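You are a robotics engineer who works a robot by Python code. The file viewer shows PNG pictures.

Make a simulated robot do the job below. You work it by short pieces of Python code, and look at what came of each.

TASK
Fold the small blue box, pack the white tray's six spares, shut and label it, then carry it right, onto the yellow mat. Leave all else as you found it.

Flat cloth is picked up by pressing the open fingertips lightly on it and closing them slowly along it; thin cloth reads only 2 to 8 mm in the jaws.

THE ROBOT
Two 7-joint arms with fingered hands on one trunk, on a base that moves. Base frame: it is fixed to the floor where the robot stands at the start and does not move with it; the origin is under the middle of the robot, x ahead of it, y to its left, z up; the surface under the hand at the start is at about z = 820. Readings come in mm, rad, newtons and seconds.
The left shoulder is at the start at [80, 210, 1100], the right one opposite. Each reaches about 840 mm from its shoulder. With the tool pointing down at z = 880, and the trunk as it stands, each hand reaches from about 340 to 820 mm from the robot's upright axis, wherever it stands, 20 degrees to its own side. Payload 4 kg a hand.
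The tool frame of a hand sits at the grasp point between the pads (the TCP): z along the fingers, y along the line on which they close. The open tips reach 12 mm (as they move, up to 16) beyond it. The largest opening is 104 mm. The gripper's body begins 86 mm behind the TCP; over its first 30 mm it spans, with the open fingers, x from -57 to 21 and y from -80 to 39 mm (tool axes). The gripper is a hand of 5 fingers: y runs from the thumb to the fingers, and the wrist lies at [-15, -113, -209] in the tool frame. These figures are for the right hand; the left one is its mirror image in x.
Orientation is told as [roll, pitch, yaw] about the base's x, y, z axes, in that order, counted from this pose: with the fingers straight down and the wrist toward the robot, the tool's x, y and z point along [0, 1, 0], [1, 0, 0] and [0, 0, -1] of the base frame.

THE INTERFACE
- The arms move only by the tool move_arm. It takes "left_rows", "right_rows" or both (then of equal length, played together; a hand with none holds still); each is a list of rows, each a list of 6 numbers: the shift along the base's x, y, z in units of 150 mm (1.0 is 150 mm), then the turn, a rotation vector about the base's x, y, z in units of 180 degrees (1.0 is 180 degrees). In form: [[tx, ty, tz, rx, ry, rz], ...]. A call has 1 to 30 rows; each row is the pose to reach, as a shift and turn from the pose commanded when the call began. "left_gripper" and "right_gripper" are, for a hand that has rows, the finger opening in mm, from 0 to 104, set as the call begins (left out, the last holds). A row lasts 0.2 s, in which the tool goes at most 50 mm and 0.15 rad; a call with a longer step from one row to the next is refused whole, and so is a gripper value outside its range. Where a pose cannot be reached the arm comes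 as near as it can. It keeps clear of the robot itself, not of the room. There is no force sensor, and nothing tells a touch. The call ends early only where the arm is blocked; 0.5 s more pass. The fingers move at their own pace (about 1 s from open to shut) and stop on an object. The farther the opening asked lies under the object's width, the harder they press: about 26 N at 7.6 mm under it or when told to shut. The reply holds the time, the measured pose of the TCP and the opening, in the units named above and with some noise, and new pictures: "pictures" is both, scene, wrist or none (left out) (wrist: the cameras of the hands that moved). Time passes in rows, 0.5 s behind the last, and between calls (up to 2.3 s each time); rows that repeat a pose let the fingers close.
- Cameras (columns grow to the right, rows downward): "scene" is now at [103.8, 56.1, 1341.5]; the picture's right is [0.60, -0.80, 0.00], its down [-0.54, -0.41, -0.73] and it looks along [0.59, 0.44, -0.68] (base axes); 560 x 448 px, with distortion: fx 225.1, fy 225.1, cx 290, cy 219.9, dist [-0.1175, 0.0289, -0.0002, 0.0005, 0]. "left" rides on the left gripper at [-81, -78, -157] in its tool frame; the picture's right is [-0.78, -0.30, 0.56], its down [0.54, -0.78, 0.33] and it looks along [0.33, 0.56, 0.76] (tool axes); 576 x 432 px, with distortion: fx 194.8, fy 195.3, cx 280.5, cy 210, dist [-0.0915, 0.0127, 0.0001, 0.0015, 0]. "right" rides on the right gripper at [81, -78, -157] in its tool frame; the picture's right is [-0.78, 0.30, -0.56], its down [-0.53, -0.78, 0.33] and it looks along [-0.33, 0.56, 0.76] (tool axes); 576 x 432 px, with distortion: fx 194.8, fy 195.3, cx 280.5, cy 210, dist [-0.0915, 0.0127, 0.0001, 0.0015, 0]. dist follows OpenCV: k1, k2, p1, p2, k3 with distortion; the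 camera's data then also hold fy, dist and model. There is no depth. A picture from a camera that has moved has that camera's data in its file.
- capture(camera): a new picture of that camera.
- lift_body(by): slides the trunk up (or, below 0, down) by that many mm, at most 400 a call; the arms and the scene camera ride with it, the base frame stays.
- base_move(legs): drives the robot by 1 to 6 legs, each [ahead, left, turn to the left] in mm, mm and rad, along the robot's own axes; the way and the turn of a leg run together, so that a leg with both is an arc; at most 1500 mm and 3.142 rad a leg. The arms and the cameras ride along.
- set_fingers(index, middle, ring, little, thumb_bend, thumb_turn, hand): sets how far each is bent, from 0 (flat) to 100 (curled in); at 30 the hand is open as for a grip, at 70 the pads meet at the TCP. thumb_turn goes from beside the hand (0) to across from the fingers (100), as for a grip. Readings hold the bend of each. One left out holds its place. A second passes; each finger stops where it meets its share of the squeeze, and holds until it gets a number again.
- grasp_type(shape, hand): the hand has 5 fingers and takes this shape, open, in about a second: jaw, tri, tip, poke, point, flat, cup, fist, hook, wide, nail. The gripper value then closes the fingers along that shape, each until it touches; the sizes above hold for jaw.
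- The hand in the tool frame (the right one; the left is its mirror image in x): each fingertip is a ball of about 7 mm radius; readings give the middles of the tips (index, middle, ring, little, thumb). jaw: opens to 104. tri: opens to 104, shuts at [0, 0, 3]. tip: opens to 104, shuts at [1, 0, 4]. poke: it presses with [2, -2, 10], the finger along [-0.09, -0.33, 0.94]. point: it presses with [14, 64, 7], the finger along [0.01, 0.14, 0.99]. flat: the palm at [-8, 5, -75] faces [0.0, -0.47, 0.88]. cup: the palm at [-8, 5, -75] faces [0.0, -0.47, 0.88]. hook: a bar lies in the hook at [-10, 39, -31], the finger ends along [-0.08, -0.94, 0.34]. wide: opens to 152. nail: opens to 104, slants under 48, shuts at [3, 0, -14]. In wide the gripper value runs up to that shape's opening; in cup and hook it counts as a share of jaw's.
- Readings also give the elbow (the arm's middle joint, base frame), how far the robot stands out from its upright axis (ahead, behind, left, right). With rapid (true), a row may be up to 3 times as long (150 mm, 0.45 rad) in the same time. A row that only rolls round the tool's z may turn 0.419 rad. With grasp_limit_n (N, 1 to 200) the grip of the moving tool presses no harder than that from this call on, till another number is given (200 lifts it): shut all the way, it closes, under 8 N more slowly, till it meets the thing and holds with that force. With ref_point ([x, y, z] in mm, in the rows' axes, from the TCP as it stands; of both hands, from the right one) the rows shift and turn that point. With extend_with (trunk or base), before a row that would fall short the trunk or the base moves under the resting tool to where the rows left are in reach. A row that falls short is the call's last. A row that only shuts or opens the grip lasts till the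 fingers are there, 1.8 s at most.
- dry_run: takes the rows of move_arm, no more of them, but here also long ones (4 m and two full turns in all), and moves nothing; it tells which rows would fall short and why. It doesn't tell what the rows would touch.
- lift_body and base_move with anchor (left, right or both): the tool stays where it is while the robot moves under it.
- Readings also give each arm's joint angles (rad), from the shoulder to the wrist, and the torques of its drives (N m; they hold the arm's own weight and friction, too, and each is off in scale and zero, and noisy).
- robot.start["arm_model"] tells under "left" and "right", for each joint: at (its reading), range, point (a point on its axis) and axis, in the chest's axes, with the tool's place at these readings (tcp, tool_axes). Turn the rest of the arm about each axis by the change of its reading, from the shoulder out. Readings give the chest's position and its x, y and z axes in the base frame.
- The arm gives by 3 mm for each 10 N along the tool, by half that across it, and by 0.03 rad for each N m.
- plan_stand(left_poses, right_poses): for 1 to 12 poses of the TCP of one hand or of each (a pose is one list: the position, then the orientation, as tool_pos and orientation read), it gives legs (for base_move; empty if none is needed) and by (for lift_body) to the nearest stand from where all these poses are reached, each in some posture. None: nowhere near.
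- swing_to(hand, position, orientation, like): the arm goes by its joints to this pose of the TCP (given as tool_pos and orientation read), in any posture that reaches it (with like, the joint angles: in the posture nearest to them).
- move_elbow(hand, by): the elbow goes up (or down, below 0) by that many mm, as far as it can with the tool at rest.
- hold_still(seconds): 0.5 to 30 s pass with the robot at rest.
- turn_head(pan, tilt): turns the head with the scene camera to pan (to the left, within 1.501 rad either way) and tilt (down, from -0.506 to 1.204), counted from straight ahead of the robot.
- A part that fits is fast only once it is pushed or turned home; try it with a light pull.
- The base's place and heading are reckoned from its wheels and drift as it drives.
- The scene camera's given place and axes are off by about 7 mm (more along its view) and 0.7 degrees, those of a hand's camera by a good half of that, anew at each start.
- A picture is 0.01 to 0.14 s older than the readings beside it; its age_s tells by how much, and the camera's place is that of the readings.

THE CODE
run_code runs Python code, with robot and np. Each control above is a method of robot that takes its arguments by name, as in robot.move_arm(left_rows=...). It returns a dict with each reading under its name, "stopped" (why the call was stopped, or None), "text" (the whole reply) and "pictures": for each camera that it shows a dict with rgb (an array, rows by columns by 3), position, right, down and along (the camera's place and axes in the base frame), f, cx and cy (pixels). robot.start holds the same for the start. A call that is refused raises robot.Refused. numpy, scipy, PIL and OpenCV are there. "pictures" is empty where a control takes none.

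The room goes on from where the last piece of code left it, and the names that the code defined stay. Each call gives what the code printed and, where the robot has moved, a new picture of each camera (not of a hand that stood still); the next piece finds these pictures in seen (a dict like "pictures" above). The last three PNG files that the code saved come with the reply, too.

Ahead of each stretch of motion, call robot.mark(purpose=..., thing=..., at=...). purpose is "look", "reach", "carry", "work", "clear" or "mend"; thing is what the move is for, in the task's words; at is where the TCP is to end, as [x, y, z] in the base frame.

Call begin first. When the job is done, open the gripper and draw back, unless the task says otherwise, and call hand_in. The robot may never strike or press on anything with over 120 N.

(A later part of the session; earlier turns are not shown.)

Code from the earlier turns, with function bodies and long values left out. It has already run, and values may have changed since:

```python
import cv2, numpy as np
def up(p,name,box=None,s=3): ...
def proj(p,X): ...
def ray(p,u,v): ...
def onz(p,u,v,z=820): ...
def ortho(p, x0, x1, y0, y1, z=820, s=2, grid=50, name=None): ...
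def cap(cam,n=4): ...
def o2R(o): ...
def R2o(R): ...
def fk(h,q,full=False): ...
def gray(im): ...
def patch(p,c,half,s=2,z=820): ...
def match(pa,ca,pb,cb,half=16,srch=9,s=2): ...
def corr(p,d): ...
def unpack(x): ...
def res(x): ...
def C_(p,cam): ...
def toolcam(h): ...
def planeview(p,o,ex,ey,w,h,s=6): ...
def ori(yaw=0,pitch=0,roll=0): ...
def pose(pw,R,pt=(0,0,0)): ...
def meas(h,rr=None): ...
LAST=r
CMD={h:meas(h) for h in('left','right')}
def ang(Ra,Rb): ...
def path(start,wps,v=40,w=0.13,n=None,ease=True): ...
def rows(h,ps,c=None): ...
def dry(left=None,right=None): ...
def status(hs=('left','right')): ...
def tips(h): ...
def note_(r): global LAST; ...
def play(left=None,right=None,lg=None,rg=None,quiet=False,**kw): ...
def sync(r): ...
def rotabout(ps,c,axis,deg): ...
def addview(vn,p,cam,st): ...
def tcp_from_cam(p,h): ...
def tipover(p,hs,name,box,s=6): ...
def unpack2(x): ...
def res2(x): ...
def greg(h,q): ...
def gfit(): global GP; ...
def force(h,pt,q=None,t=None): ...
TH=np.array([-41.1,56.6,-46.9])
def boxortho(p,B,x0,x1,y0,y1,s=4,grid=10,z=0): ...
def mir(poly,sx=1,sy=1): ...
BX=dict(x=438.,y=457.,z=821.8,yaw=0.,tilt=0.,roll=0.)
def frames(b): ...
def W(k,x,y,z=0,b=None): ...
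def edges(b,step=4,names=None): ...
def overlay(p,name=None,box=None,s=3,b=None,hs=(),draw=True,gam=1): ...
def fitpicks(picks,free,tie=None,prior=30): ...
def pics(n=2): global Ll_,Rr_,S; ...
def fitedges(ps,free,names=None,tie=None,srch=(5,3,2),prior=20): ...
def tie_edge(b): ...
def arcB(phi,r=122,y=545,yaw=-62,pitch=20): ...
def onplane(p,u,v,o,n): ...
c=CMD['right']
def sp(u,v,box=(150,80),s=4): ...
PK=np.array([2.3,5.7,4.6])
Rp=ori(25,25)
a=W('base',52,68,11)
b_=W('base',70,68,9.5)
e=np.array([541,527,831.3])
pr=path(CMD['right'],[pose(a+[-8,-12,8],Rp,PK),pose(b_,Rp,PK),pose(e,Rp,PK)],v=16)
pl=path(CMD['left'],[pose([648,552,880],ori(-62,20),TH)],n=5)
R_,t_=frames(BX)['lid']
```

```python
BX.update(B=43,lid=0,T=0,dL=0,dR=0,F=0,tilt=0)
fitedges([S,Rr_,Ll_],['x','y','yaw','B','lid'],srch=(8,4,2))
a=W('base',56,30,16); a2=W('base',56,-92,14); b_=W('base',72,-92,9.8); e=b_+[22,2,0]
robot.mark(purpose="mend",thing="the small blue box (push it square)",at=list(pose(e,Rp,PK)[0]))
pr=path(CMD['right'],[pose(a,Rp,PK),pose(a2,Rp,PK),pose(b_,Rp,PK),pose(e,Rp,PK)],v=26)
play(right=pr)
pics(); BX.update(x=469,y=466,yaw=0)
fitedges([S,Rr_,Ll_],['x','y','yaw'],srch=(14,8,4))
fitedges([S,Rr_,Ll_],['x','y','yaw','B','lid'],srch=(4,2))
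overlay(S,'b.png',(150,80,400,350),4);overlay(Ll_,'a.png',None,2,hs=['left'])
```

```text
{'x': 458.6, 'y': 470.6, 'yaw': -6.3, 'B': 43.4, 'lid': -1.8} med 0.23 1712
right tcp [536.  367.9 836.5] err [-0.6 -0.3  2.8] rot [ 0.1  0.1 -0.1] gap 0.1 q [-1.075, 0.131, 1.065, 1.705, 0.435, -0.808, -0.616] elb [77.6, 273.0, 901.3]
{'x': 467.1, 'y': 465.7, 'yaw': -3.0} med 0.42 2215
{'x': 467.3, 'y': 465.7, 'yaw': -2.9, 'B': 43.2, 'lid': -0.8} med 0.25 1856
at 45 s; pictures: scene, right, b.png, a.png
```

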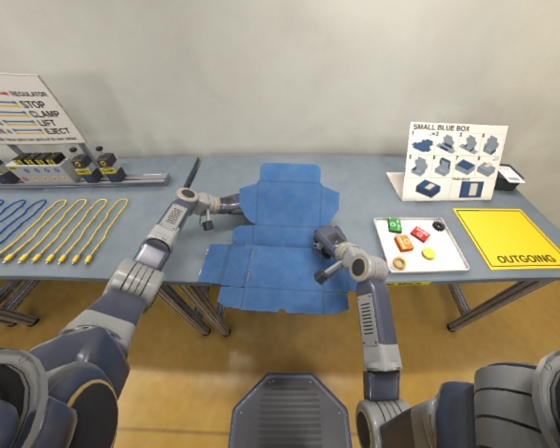

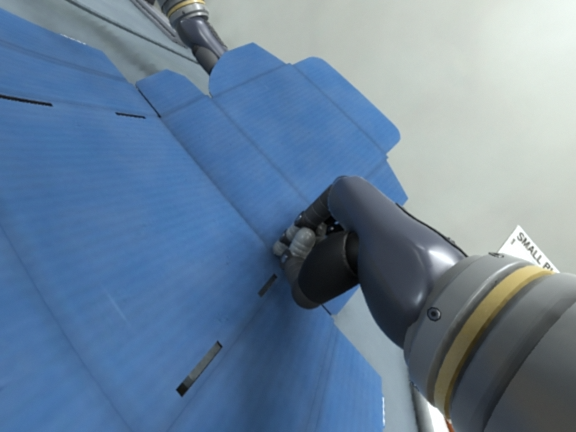

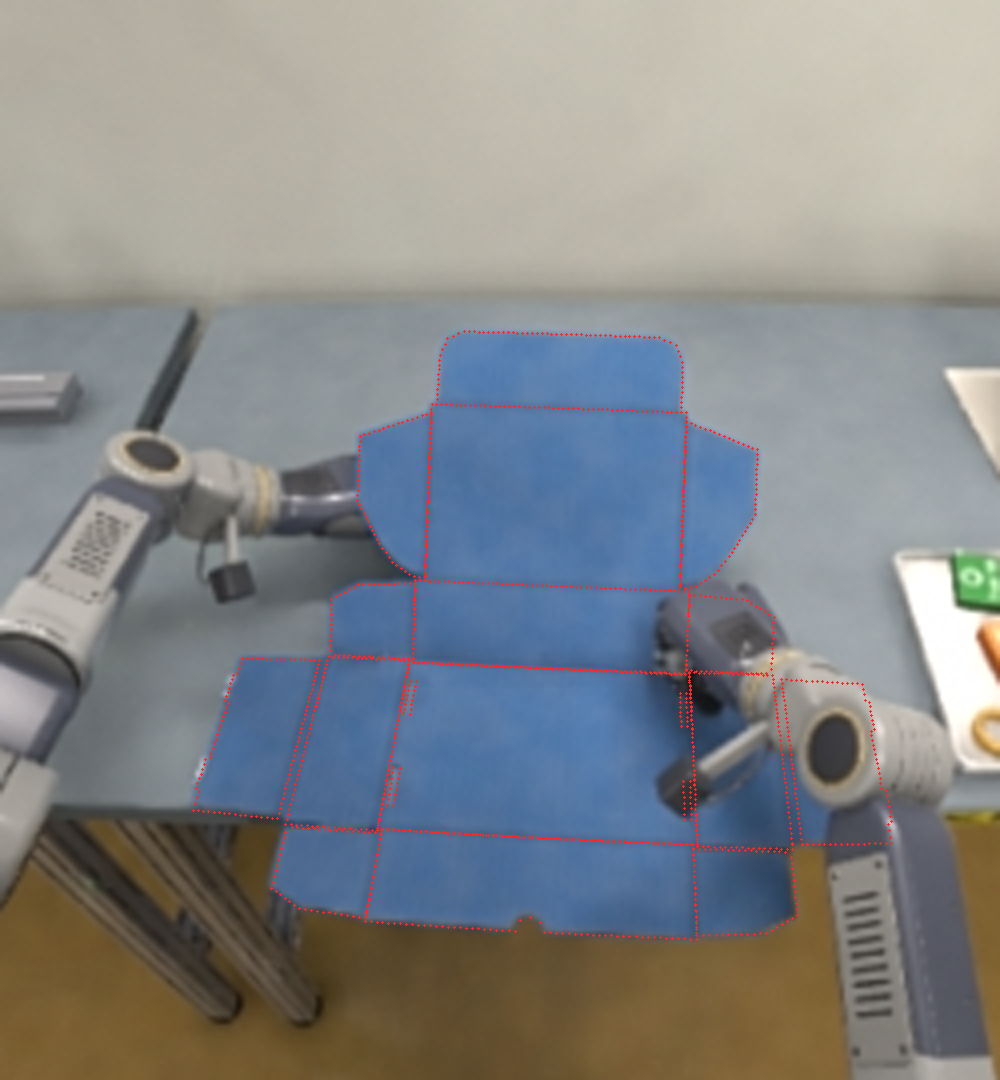

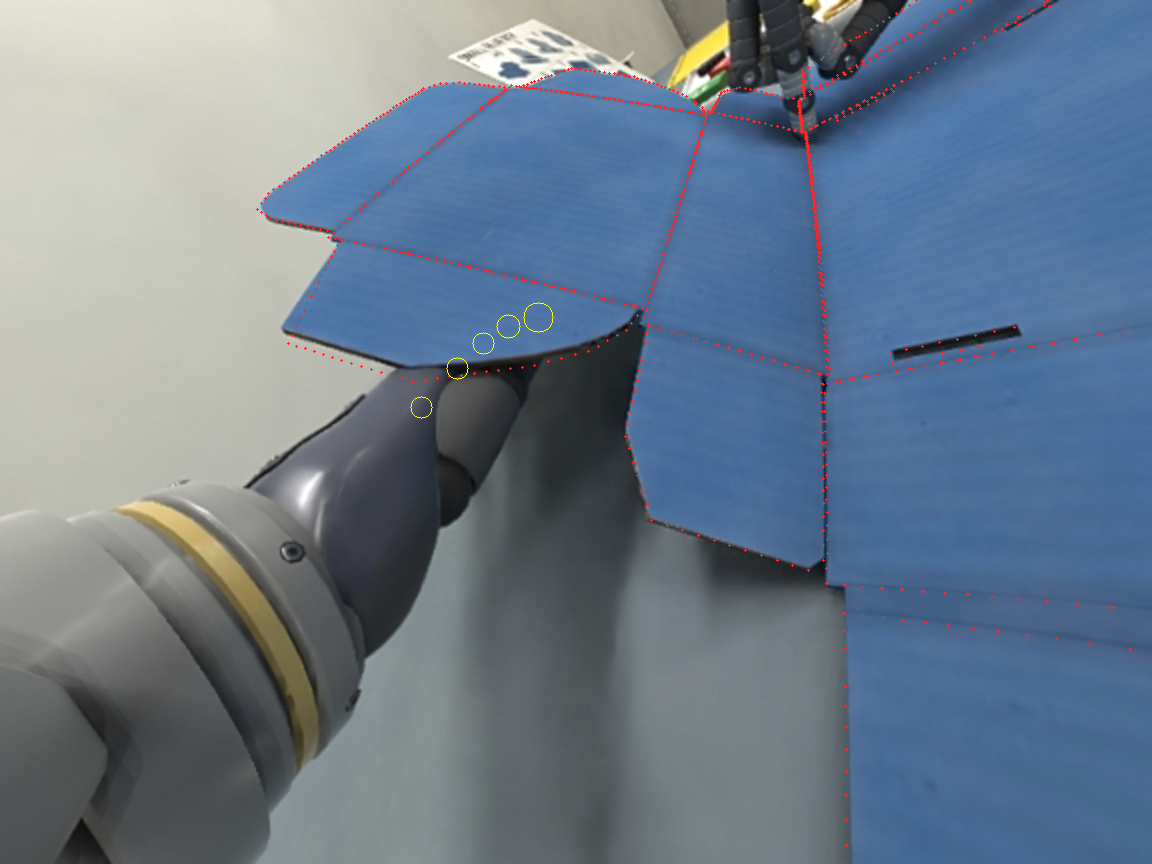

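```python
def arcB(phi,r=105,Y=86,yaw=-78,pitch=20):
    a=np.radians(phi); return pose(W('base',74.3+r*np.cos(a),Y,-1+r*np.sin(a)),ori(yaw+BX['yaw'],pitch),TH)
Rp=ori(22,25)
Pin=pose(W('base',-40,36,7-10),Rp,PK)
robot.mark(purpose="work",thing="the small blue box (pin its base)",at=list(Pin[0]))
pr=path(CMD['right'],[pose(W('base',40,-70,24),Rp,PK),pose(W('base',-38,32,22),Rp,PK),pose(W('base',-40,36,9),Rp,PK),Pin],v=30)
play(right=pr)
print(tips('right')[0],LAST['right_bend'],LAST['right_fingertips'][0],force('right',PK))
pl=path(CMD['left'],[arcB(45,115,86,-64),arcB(65,110,86,-70),arcB(85,107,86,-76),arcB(105,105,86,-79),arcB(122,104,86,-81),arcB(138,103,86,-82)],v=20)
dry(left=pl)
```

```text
right tcp [423.6 497.2 830.9] err [ 0.2 -1.7 10. ] rot [ 0.6 -0.6 -0. ] gap 0.1 q [-1.318, -0.127, 0.487, 1.834, -0.543, -0.77, 0.688] elb [55.9, 191.7, 902.9]
[426.3 500.8 828.1] [70.0, 93.0, 95.0, 96.0, 100.0, 100.0] [2.3, 2.2, 4.2] (array([-2.1, -5.5, 18.2]), array([-0.16,  0.09, -0.82, -0.29, -0.28, -0.03, -0.05]))
every row is in reach
left fingertips at the last pose, as now bent (base frame): [[501.0, 510.0, 882.0], [525.0, 501.0, 880.0], [545.0, 512.0, 882.0], [566.0, 539.0, 886.0], [468.0, 552.0, 890.0]]
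at 47 s; pictures: scene, right
```

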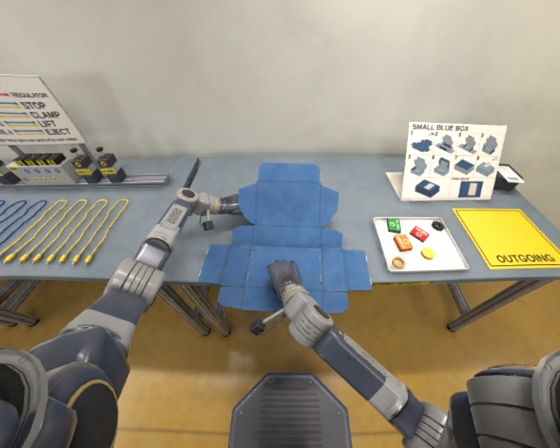

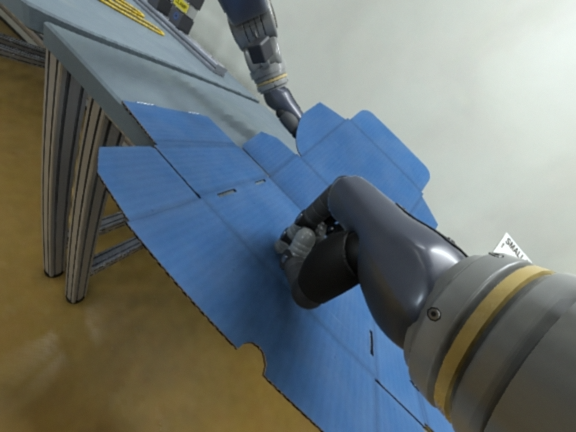

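```python
robot.mark(purpose="work",thing="the small blue box (overbend the back wall so that it stays up)",at=list(pl[-1][0]))
k=len(pl)-4
b0=dict(BX)
play(left=pl[:k])
pics(1); th=W('base',0,0,0); t=tips('left')[4]; R_,t_=frames(BX)['base']; q=(t-t_)@R_; BX.update(B=np.degrees(np.arctan2(q[2]+1,q[0]-74.3))+2,lid=5,dL=8)
fitedges([S,Rr_,Ll_],['x','y','yaw','tilt','B','lid'],tie=tie_edge,srch=(8,4,2))
ok=abs(BX['x']-b0['x'])<4 and abs(BX['yaw']-b0['yaw'])<3 and BX['tilt']<4
if ok:
    play(left=pl[k:]+[pl[-1]]*3)
    pics(1); BX.update(B=140)
    fitedges([S,Rr_,Ll_],['x','y','yaw','tilt','B','lid'],tie=tie_edge,srch=(8,4,2))
print(ok,force('left',TH),force('right',PK))
overlay(S,'b.png',(150,150,400,400),4);overlay(Ll_,'a.png',None,2,hs=['right'])
```

```text
left tcp [562.2 592.6 863.3] err [0.6 0.8 2.5] rot [-0.2 -0.   0.3] gap 96.0 q [0.625, 0.892, -0.939, 0.942, 1.663, -1.372, -1.435] elb [252.0, 808.1, 1004.4]
{'x': 468.2, 'y': 465.5, 'yaw': -2.9, 'tilt': 0.4, 'B': 104.9, 'lid': 0.7} med 0.26 2222
left tcp [507.3 593.8 831.9] err [0.2 1.4 5.3] rot [-1.2  0.9  0.8] gap 96.0 q [0.752, 0.744, -0.979, 1.086, 1.606, -1.429, -1.473] elb [208.2, 804.5, 973.6]
{'x': 468.1, 'y': 465.0, 'yaw': -2.7, 'tilt': 0.1, 'B': 134.8, 'lid': 3.8} med 0.35 2007
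True (array([6.6, 0.5, 9.3]), array([ 0.38, -0.79,  0.41,  0.12,  0.  ,  0.01,  0.09])) (array([-1. , -4.7, 17.7]), array([ 0.33,  0.  , -0.76, -0.15, -0.14,  0.01, -0.06]))
at 51 s; pictures: scene, left, b.png, a.png
```

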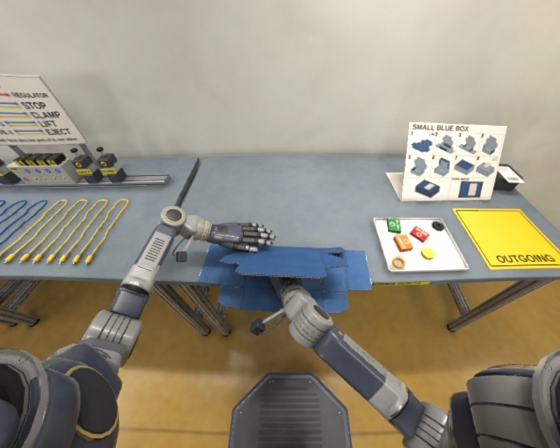

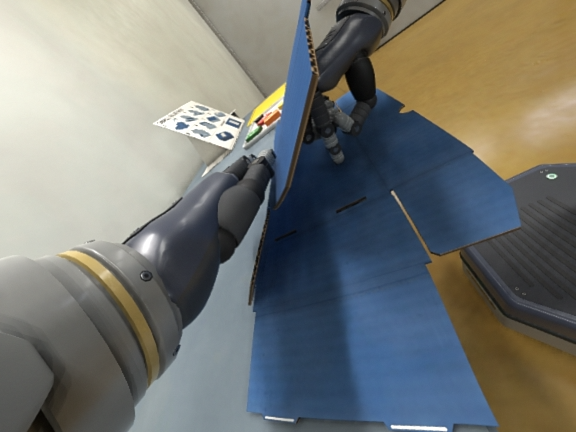

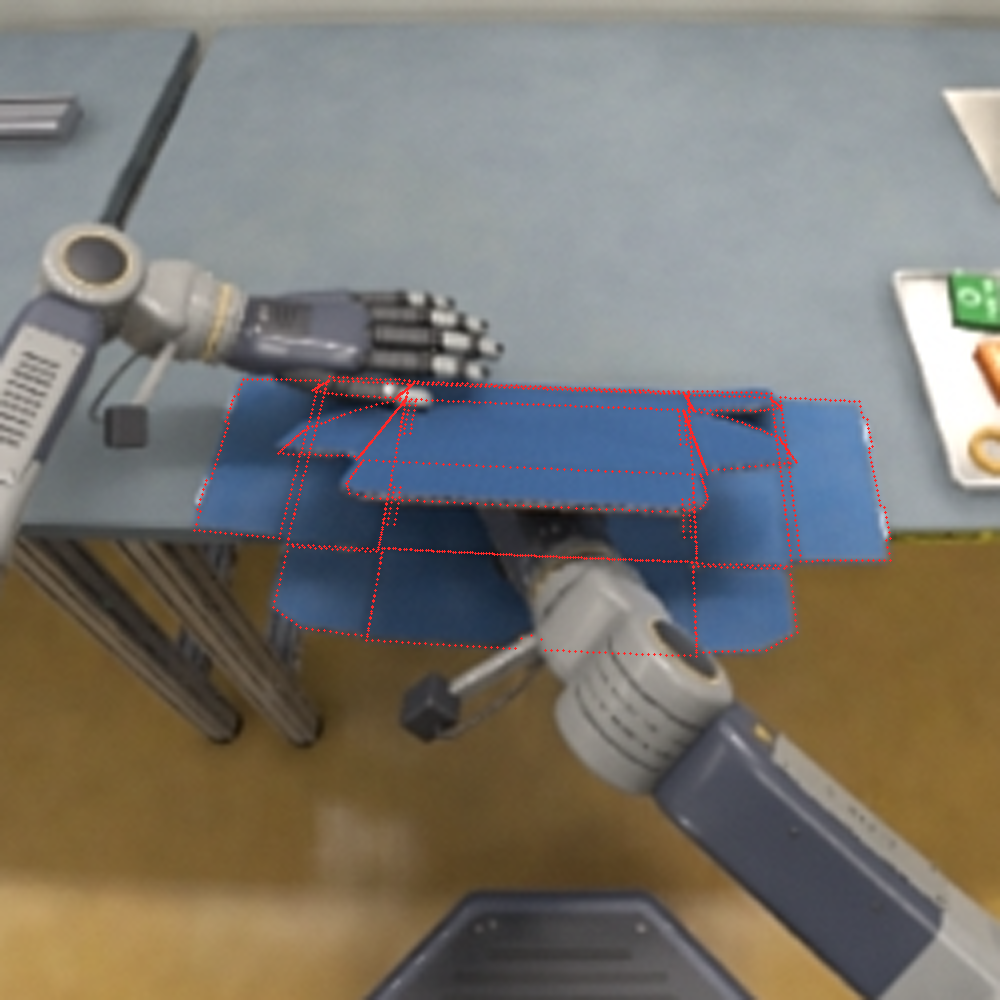

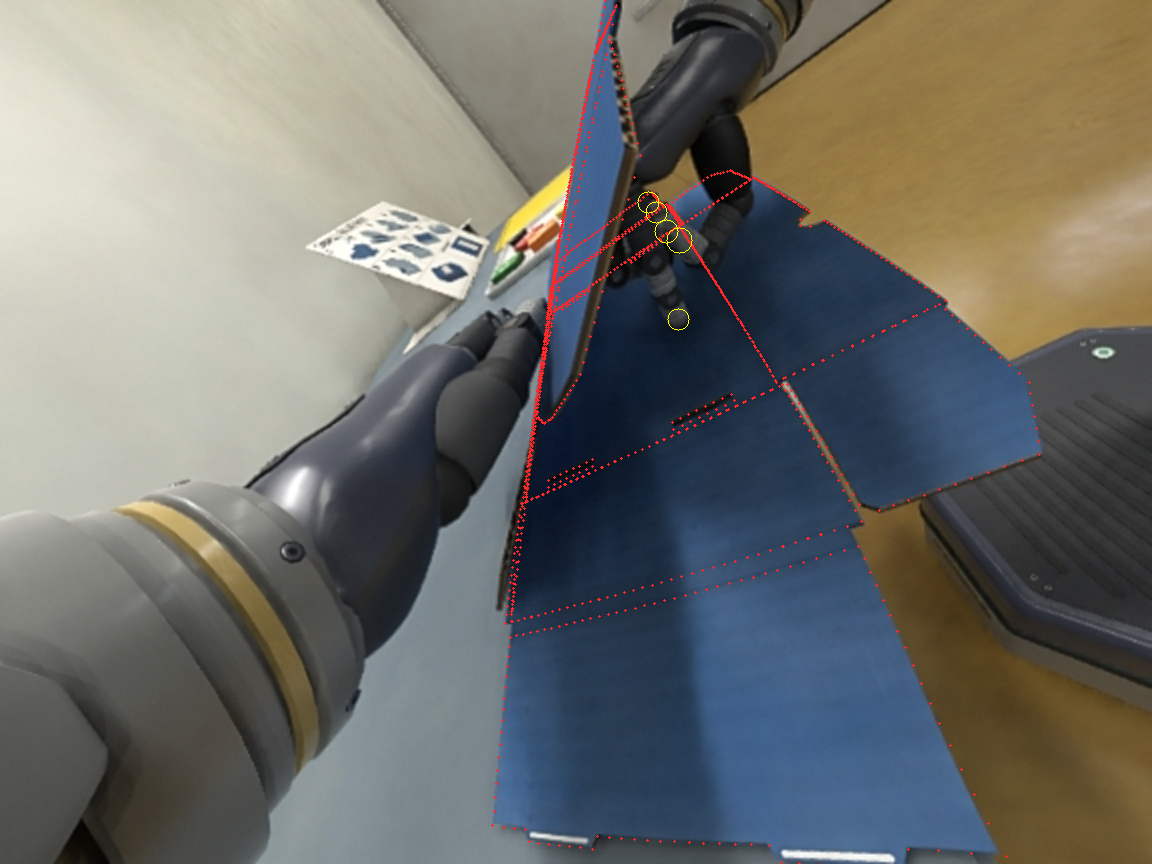

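```python
BX.update(x=467.6,y=465.4,yaw=-2.8,tilt=0)
robot.mark(purpose="clear",thing="the small blue box (back wall)",at=list(arcB(48,108,70,-70)[0]))
pl=path(CMD['left'],[arcB(115,105,86,-80),arcB(90,106,84,-77),arcB(68,107,78,-73),arcB(48,108,70,-70)],v=26)
play(left=pl)
pics(2)
def scan(ps,key,vals,names):
    G=[cv2.GaussianBlur(np.log(p['rgb'].astype(np.float32)+15),(0,0),.9) for p in ps]
    M=[np.sqrt((cv2.Sobel(g,cv2.CV_32F,1,0)**2+cv2.Sobel(g,cv2.CV_32F,0,1)**2).sum(2)) for g in G]
    BL=[cv2.dilate((((p['rgb'][...,2].astype(float)-p['rgb'][...,0])/(p['rgb'].sum(2)+10.))>.13).astype(np.uint8),np.ones((3,3),np.uint8)) for p in ps]
    sc=[]
    for v in vals:
        b=dict(BX); b[key]=v; e=np.concatenate([e for k,e in edges(b,5,names)]); t=0
        for p,m,bl in zip(ps,M,BL):
            d=e-p['position']; ok=(d@p['along'])>0.42*np.linalg.norm(d,axis=1)
            if ok.sum()==0: continue
            uv=proj(p,e[ok]).astype(np.float32)
            t+=cv2.remap(np.minimum(m,.8)*bl,uv[:,:1],uv[:,1:],cv2.INTER_LINEAR).sum()
        sc.append(t)
    BX[key]=float(vals[int(np.argmax(sc))]); print(key,BX[key],np.round(np.max(sc)/np.median(sc),2))
BX.update(lid=0,dL=5)
scan([S,Rr_,Ll_],'B',np.arange(40,100,1.),['B','lid','T','dL','dR','eBL','eBR'])
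fitedges([S,Rr_,Ll_],['x','y','yaw','B','lid','dL','eBL'],srch=(5,3,2))
overlay(S,'b.png',(150,80,400,350),4);overlay(Ll_,'a.png',None,2,hs=['left'])
R_,t_=frames(BX)['lid']; print(((tips('left')-t_)@R_).round(1))
```

```text
left tcp [645.3 574.7 838.4] err [-0.4 -1.1  0.7] rot [-0.   0.3 -0.1] gap 96.0 q [0.342, 1.04, -0.813, 0.469, 1.714, -1.229, -1.569] elb [308.9, 758.4, 1034.6]
B 63.0 1.7
{'x': 468.1, 'y': 466.4, 'yaw': -2.9, 'B': 63.1, 'lid': 0.7, 'dL': 5.4, 'eBL': 0.4} med 0.25 2236
[[ 190.    35.9  -70.5]
 [ 199.8   32.7  -94.5]
 [ 208.    49.2 -108. ]
 [ 217.8   80.1 -118.1]
 [ 179.1   68.2  -28.2]]
at 54 s; pictures: scene, left, b.png, a.png
```

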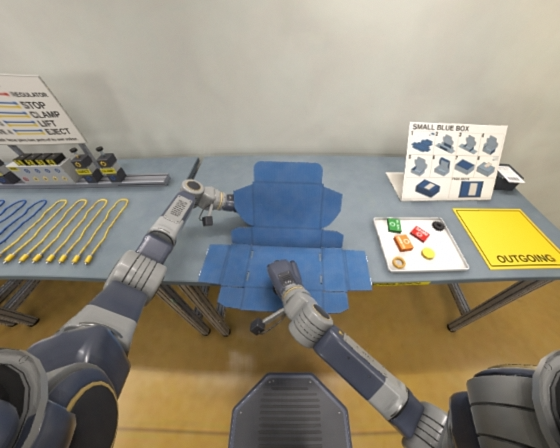

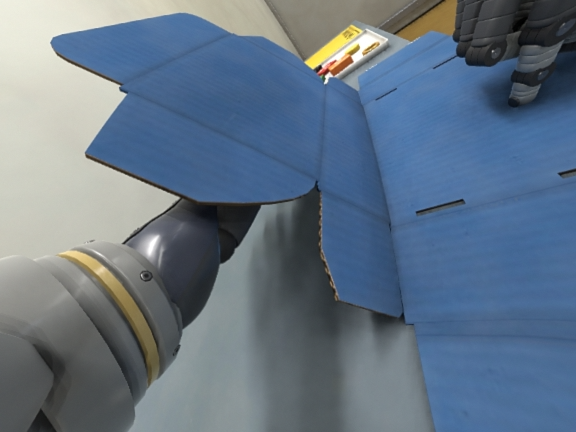

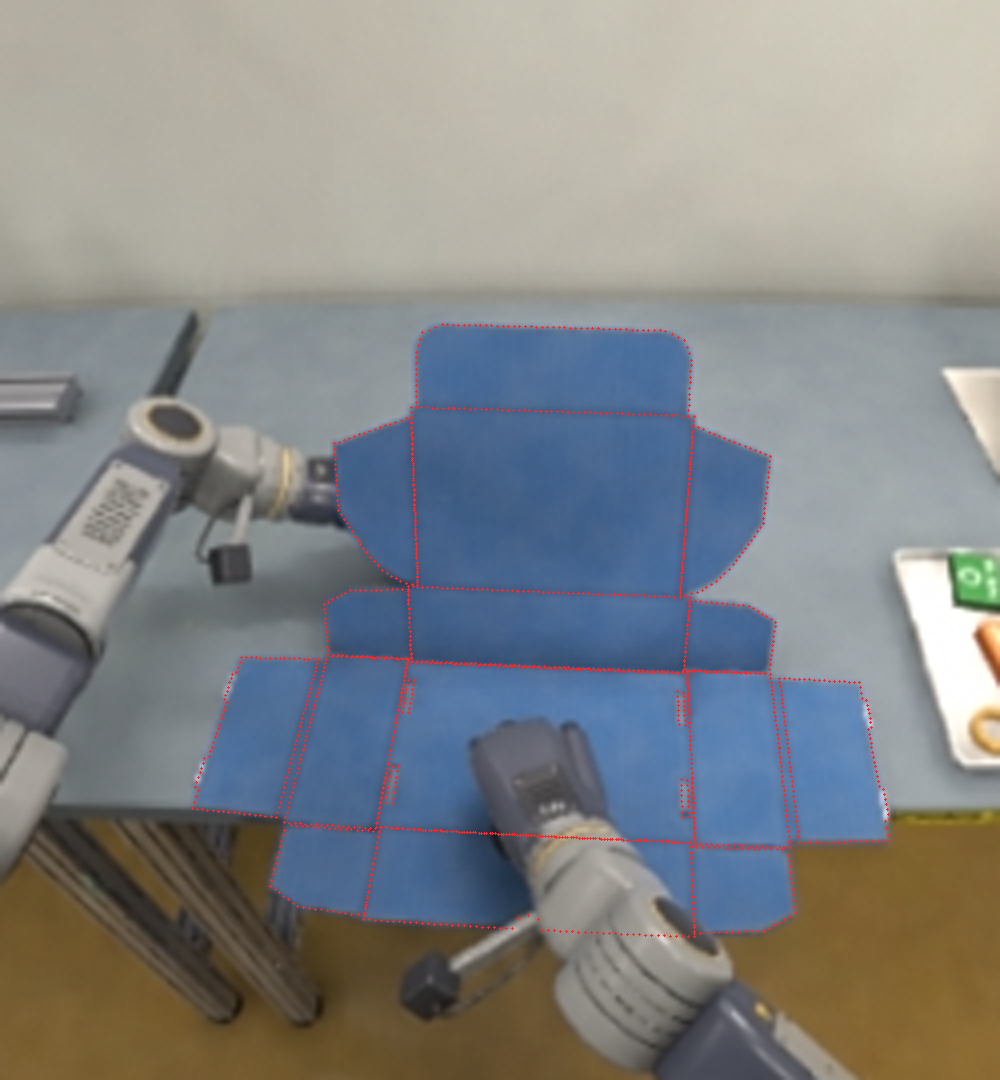

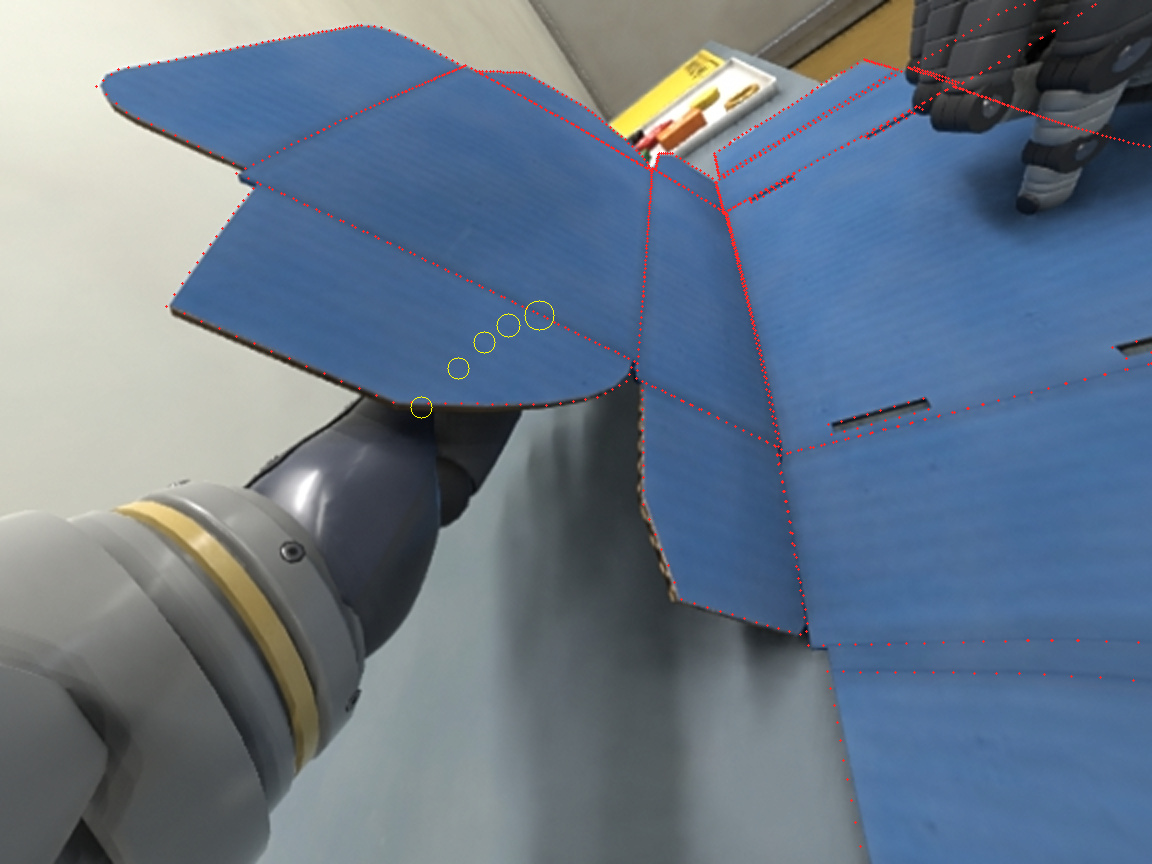

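```python
Rp2=ori(28,12)
Pin=pose(W('base',15,-226,7-10),Rp2,PK)
robot.mark(purpose="work",thing="the small blue box (pin it at the right side flap)",at=list(Pin[0]))
pr=path(CMD['right'],[pose(W('base',-38,30,22),Rp,PK),pose(W('base',10,-205,30),Rp2,PK),pose(W('base',15,-226,12),Rp2,PK),Pin],v=36)
play(right=pr)
print(tips('right')[0],LAST['right_bend'],force('right',PK))
pl=path(CMD['left'],[arcB(65,107,62,-72),arcB(90,104,55,-78),arcB(115,102,52,-81),arcB(138,100,50,-82,21),arcB(152,100,50,-83,23)],v=24)
dry(left=pl)
robot.mark(purpose="work",thing="the small blue box (lay the back wall over so that it stays upright)",at=list(pl[-1][0]))
play(left=pl)
pics(1); BX.update(B=154,lid=4)
fitedges([S,Rr_,Ll_],['x','y','yaw','B','lid'],srch=(8,4,2))
print(force('left',TH),force('right',PK))
overlay(S,'b.png',(150,150,400,400),4);overlay(Ll_,'a.png',None,2,hs=['left']);overlay(Rr_,'c.png',None,2,hs=['left'])
```

```text
right tcp [467.6 233.1 832.5] err [ 0.7 -1.7 10.2] rot [ 0.3 -0.8 -0.1] gap 0.1 q [-0.894, 0.201, 1.398, 1.834, 0.529, -1.389, -1.002] elb [97.2, 298.2, 905.8]
[467.4 236.2 829.9] [71.0, 93.0, 95.0, 96.0, 100.0, 100.0] (array([ 0.4,  0.1, 15.6]), array([-0.46, -0.48,  0.04,  0.13,  0.03,  0.05, -0.  ]))
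every row is in reach
left fingertips at the last pose, as now bent (base frame): [[488.0, 474.0, 862.0], [511.0, 465.0, 861.0], [532.0, 476.0, 862.0], [553.0, 502.0, 865.0], [455.0, 517.0, 868.0]]
left tcp [497.6 554.5 807.3] err [2.3 0.8 4.7] rot [-1.3  1.1  0.6] gap 96.0 q [0.7, 0.672, -0.991, 1.065, 1.621, -1.363, -1.527] elb [199.8, 791.4, 958.0]
{'x': 466.7, 'y': 466.7, 'yaw': -2.3, 'B': 143.9, 'lid': 26.0} med 0.32 1285
(array([ 6. ,  1.4, 10.4]), array([-0.16, -0.11,  0.43,  0.18, -0.06, -0.02,  0.01])) (array([-0.3,  1.2, 15.2]), array([-0.46, -0.45, -0.07,  0.19,  0.  ,  0.05, -0.03]))
at 60 s; pictures: scene, right, left, b.png, a.png, c.png
```

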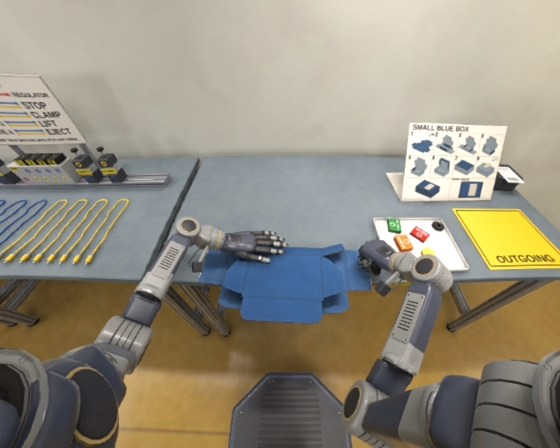

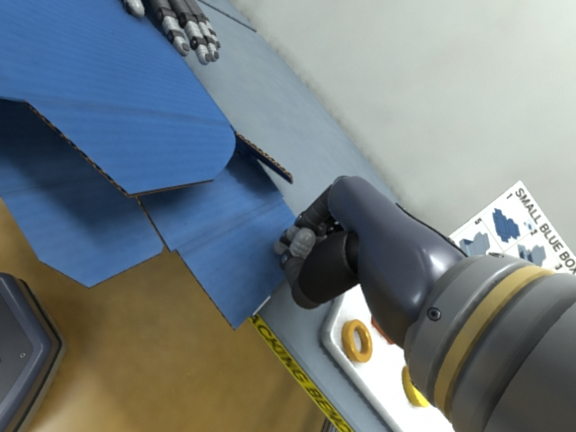

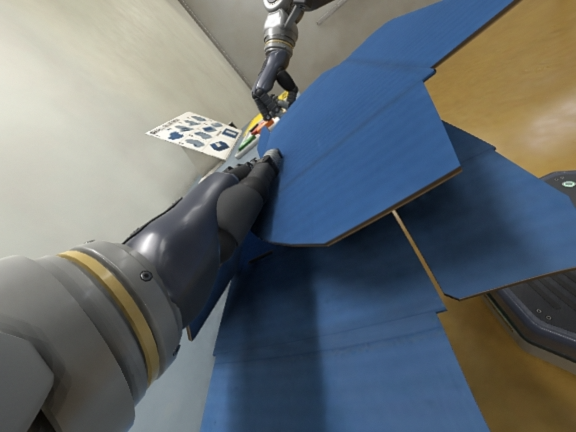

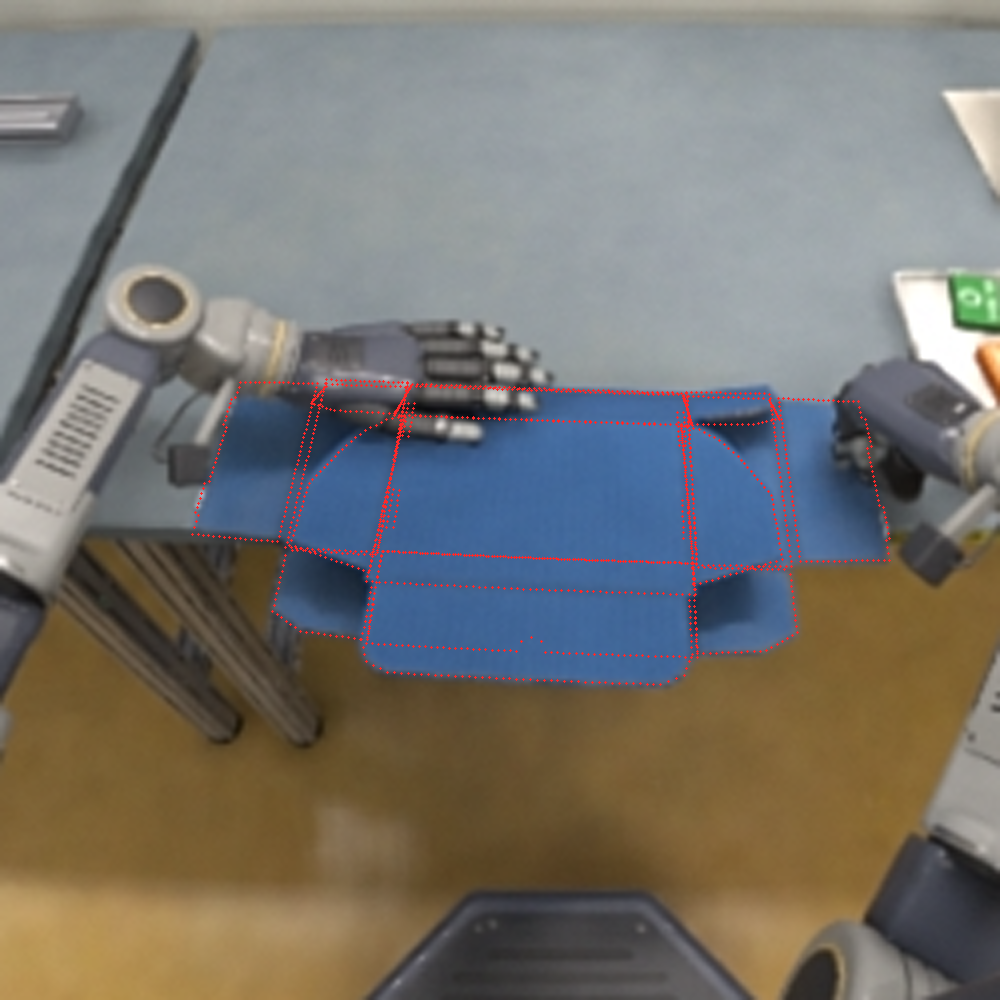

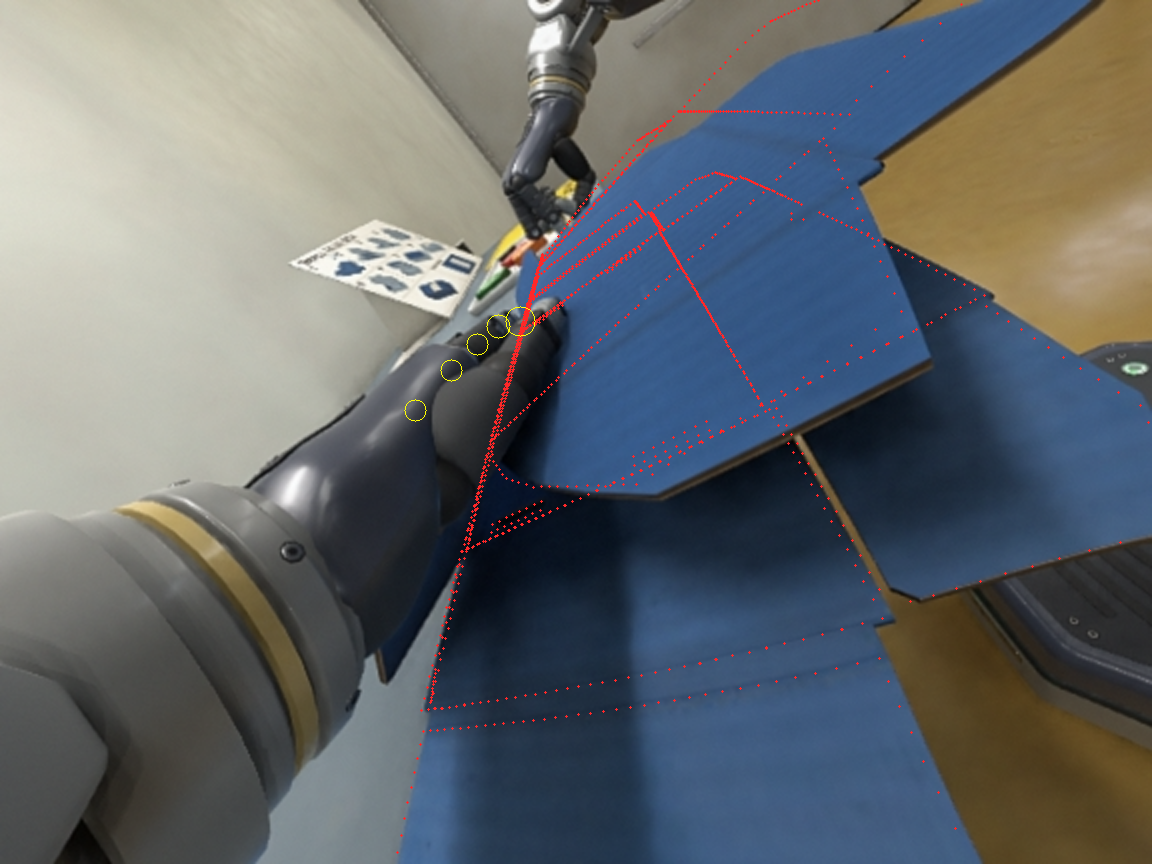

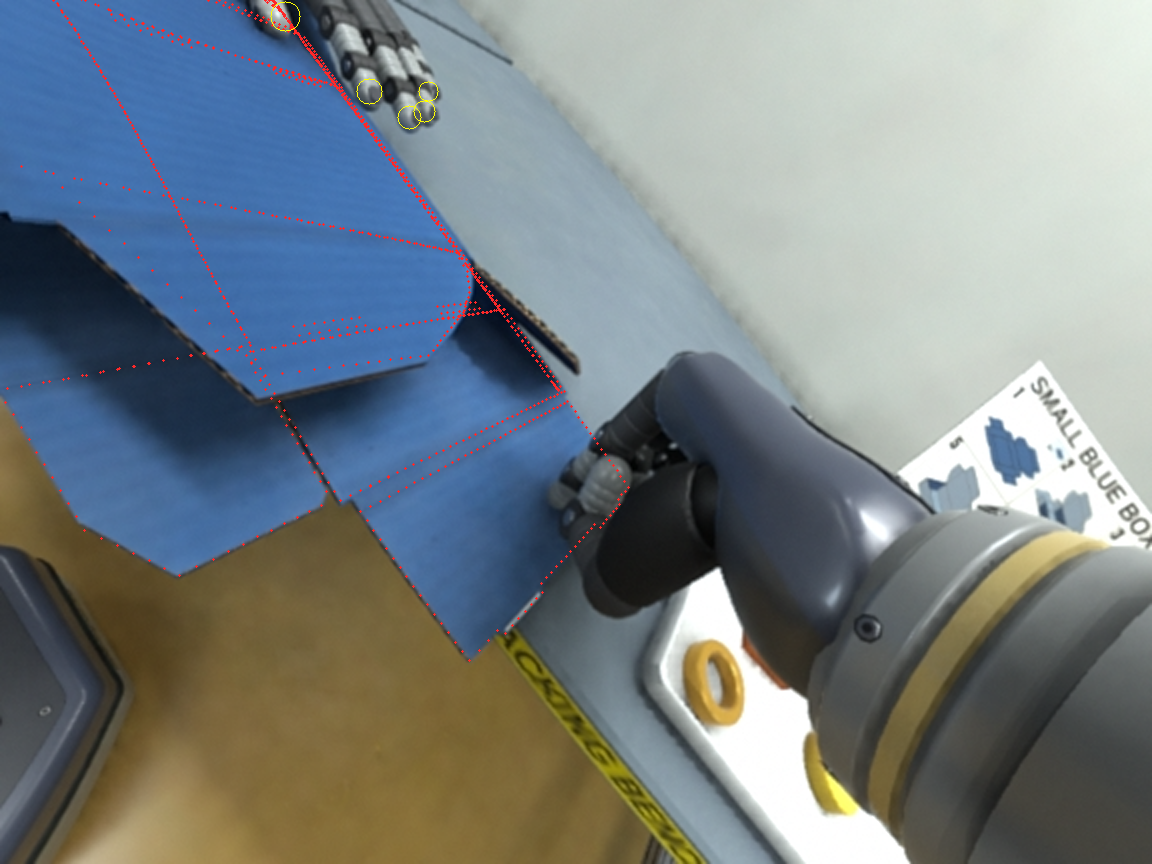

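```python
pics(2)
best=None
BX.update(B=135,lid=28,eBL=-15,eBR=-15)
fitpicks([(Rr_,'dR',260,-163.5,256/2,400/2),(Rr_,'dR',207,-163.5,428/2,362/2),(Rr_,'lid',288,-104.5,5/2,218/2),(Rr_,'eBR',124,-182.5,578/2,372/2),(Rr_,'B',142.5,-112.5,474/2,264/2),
 (Ll_,'dL',260,163.5,930/2,362/2),(Ll_,'dL',207,163.5,660/2,495/2),(Ll_,'lid',288,104.5,882/2,165/2),(Ll_,'eBL',124,182.5,384/2,682/2)],['B','lid','eBL','eBR','dL','dR'],prior=100)
fitedges([S,Rr_,Ll_],['x','y','yaw','B','lid','T','dL','dR','eBL','eBR'],srch=(4,2))
overlay(S,'b.png',(170,220,400,340),6);overlay(Ll_,'a.png',None,2,hs=['left']);overlay(Rr_,'c.png',(150,60,330,240),6,gam=.7)
```

```text
{'B': np.float64(143.1), 'lid': np.float64(33.6), 'eBL': np.float64(-12.2), 'eBR': np.float64(-10.0), 'dL': np.float64(6.6), 'dR': np.float64(-2.5)} res [ 0.9  2.3  4.3  4.2  3.5  0.8  1.2  1.7 15. ]
{'x': 467.3, 'y': 466.7, 'yaw': -2.4, 'B': 143.6, 'lid': 31.6, 'T': -2.0, 'dL': 5.7, 'dR': -2.5, 'eBL': -10.5, 'eBR': -14.8} med 0.26 1390
at 61 s; pictures: b.png, a.png, c.png
```

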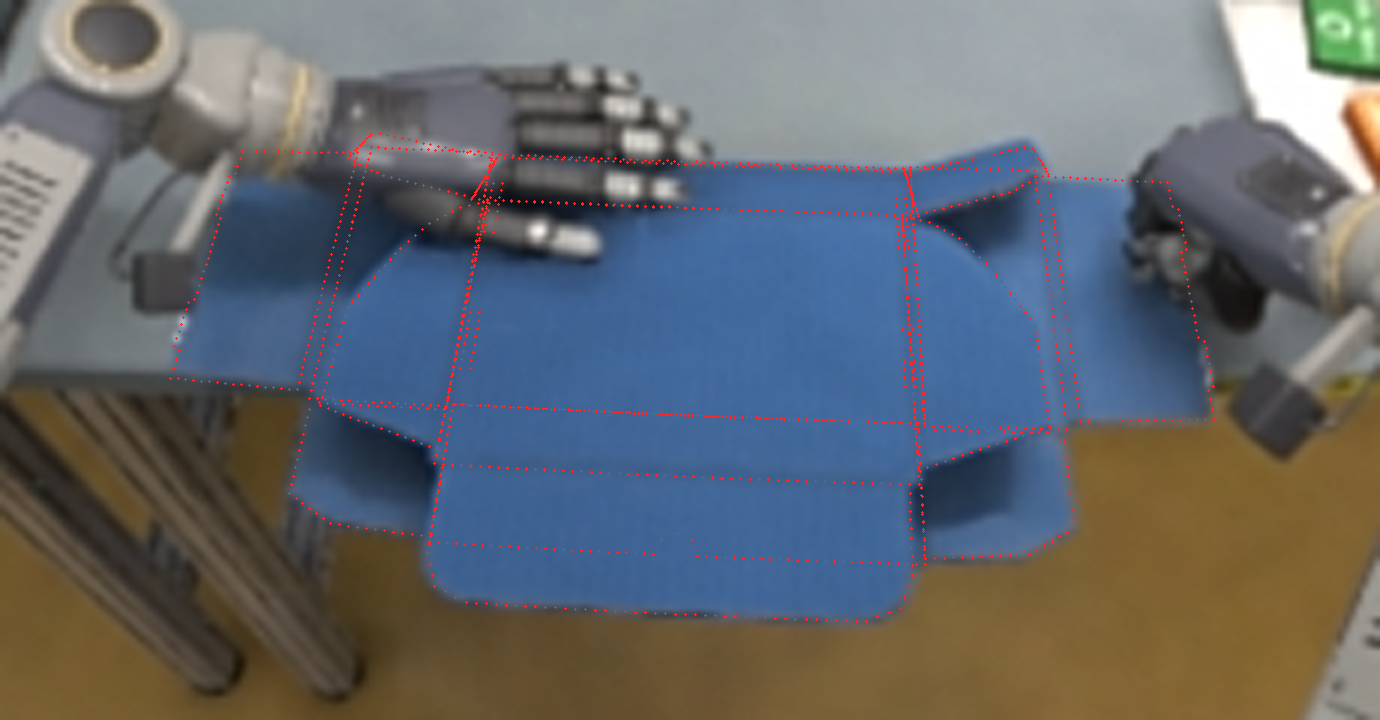

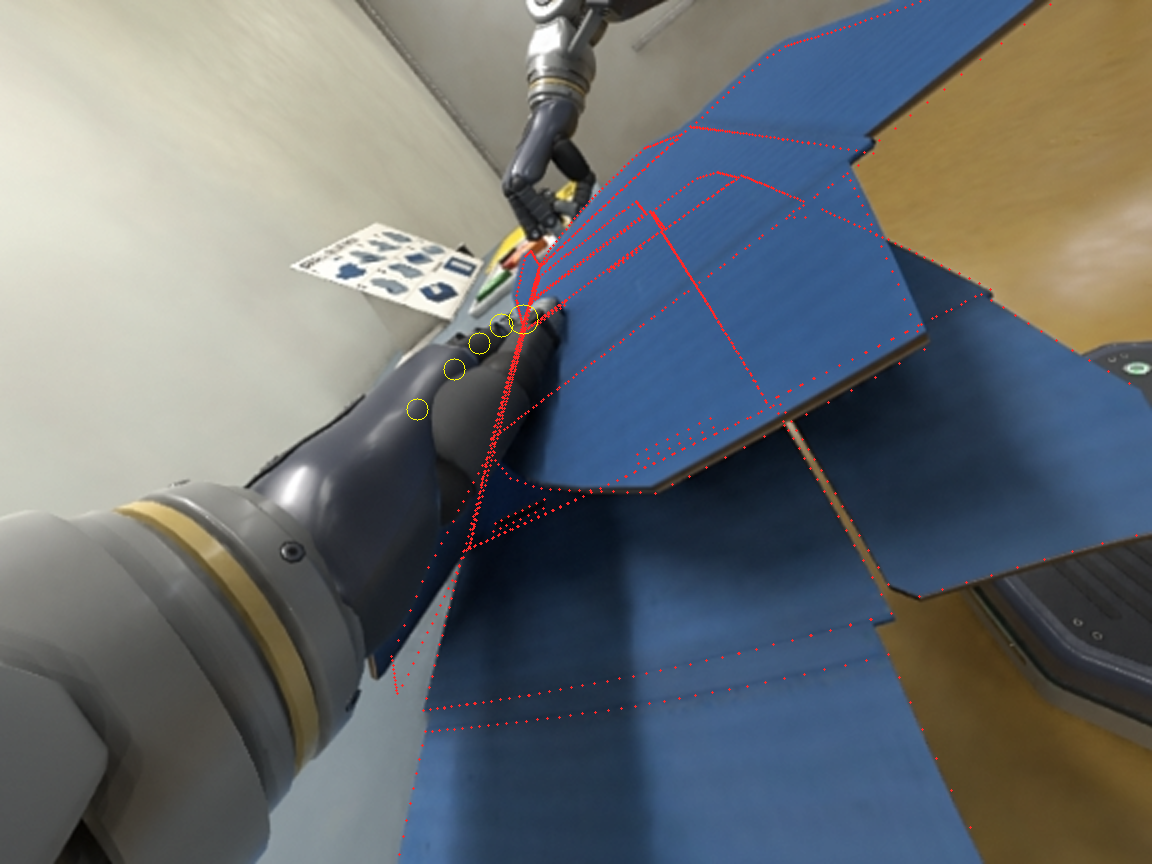

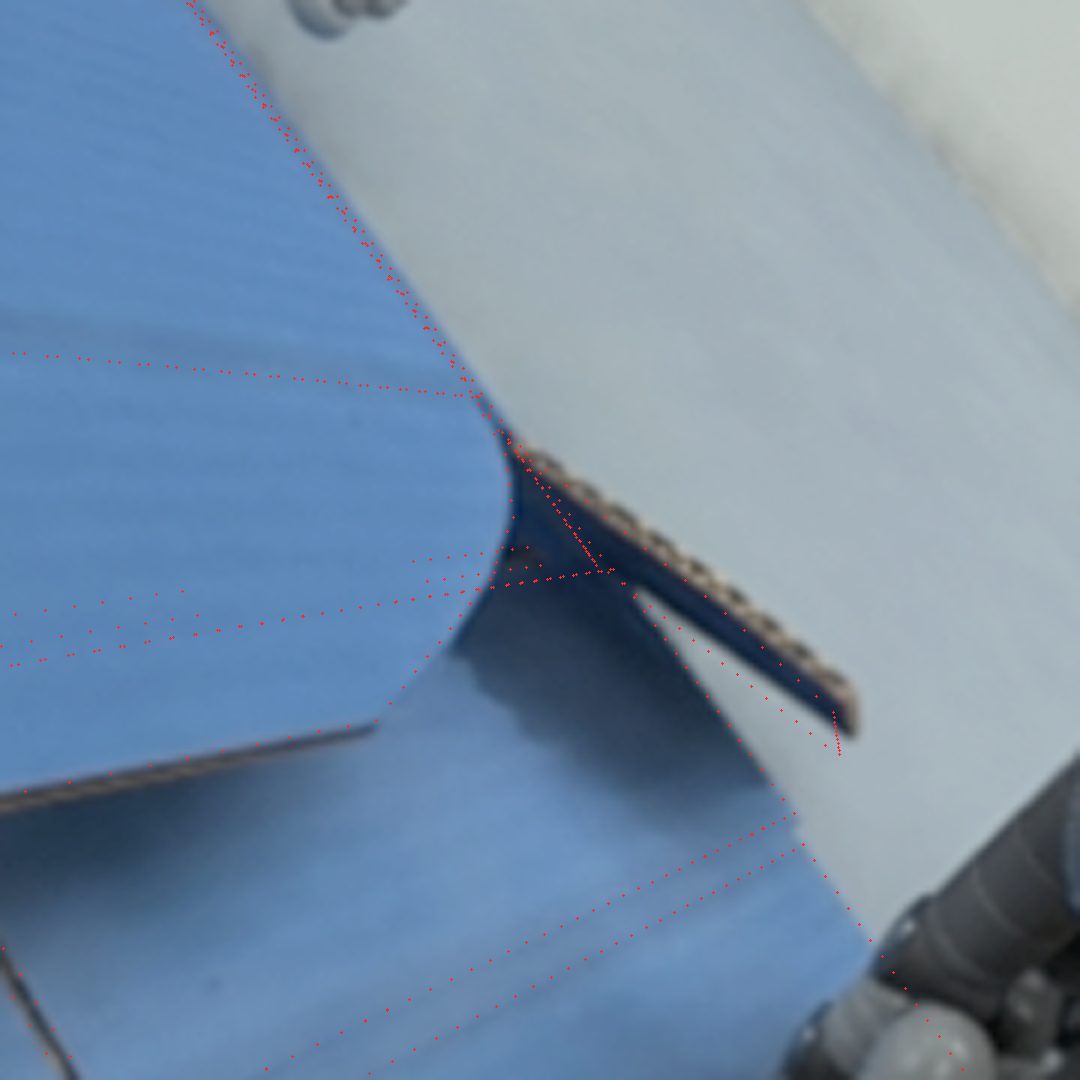

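```python
robot.mark(purpose="work",thing="the small blue box (hold the back fold to set it)",at=list(CMD['left'][0]))
note_(robot.hold_still(seconds=5)); print(force('left',TH))
robot.mark(purpose="clear",thing="the small blue box (back wall)",at=list(arcB(58,106,90,-70)[0]))
pl=path(CMD['left'],[arcB(135,100,50,-82,21),arcB(110,102,54,-80),arcB(84,104,64,-76),arcB(58,106,90,-70)],v=28)
play(left=pl)
pics(2)
BX.update(lid=14,dL=5,dR=0,T=0,eBL=-5,eBR=-5)
scan([S,Rr_,Ll_],'B',np.arange(55,100,1.),['B','eBL','eBR'])
scan([S,Rr_,Ll_],'lid',np.arange(-5,30,1.),['lid','T','dL','dR'])
fitedges([S,Rr_,Ll_],['x','y','yaw','B','lid','dL','dR','eBL','eBR'],srch=(5,3,2))
overlay(S,'b.png',(150,80,400,350),4);overlay(Ll_,'a.png',None,2,hs=['left']);overlay(Rr_,'c.png',None,2)
R_,t_=frames(BX)['lid']; print(((tips('left')-t_)@R_).round(1))
```

```text
(array([-1.4, -1. ,  6.9]), array([ 0.11, -0.68,  0.57, -0.39,  0.04, -0.02,  0.05]))
left tcp [630.8 601.6 846. ] err [ 1.4  2.6 -1.3] rot [-0.4  0.3  0. ] gap 0.1 q [0.449, 0.998, -0.827, 0.6, 1.684, -1.264, -1.52] elb [292.7, 784.2, 1026.5]
B 89.0 1.41
lid 13.0 1.41
{'x': 467.0, 'y': 465.6, 'yaw': -2.5, 'B': 88.7, 'lid': 12.5, 'dL': 5.5, 'dR': -1.2, 'eBL': -6.5, 'eBR': -6.7} med 0.25 2138
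[[ 136.5   63.4 -102.1]
 [ 129.1   59.  -125.7]
 [ 127.3   75.6 -141.3]
 [ 128.8  106.5 -155.2]
 [ 151.5   94.3  -60.3]]
at 68 s; pictures: scene, left, b.png, a.png, c.png
```

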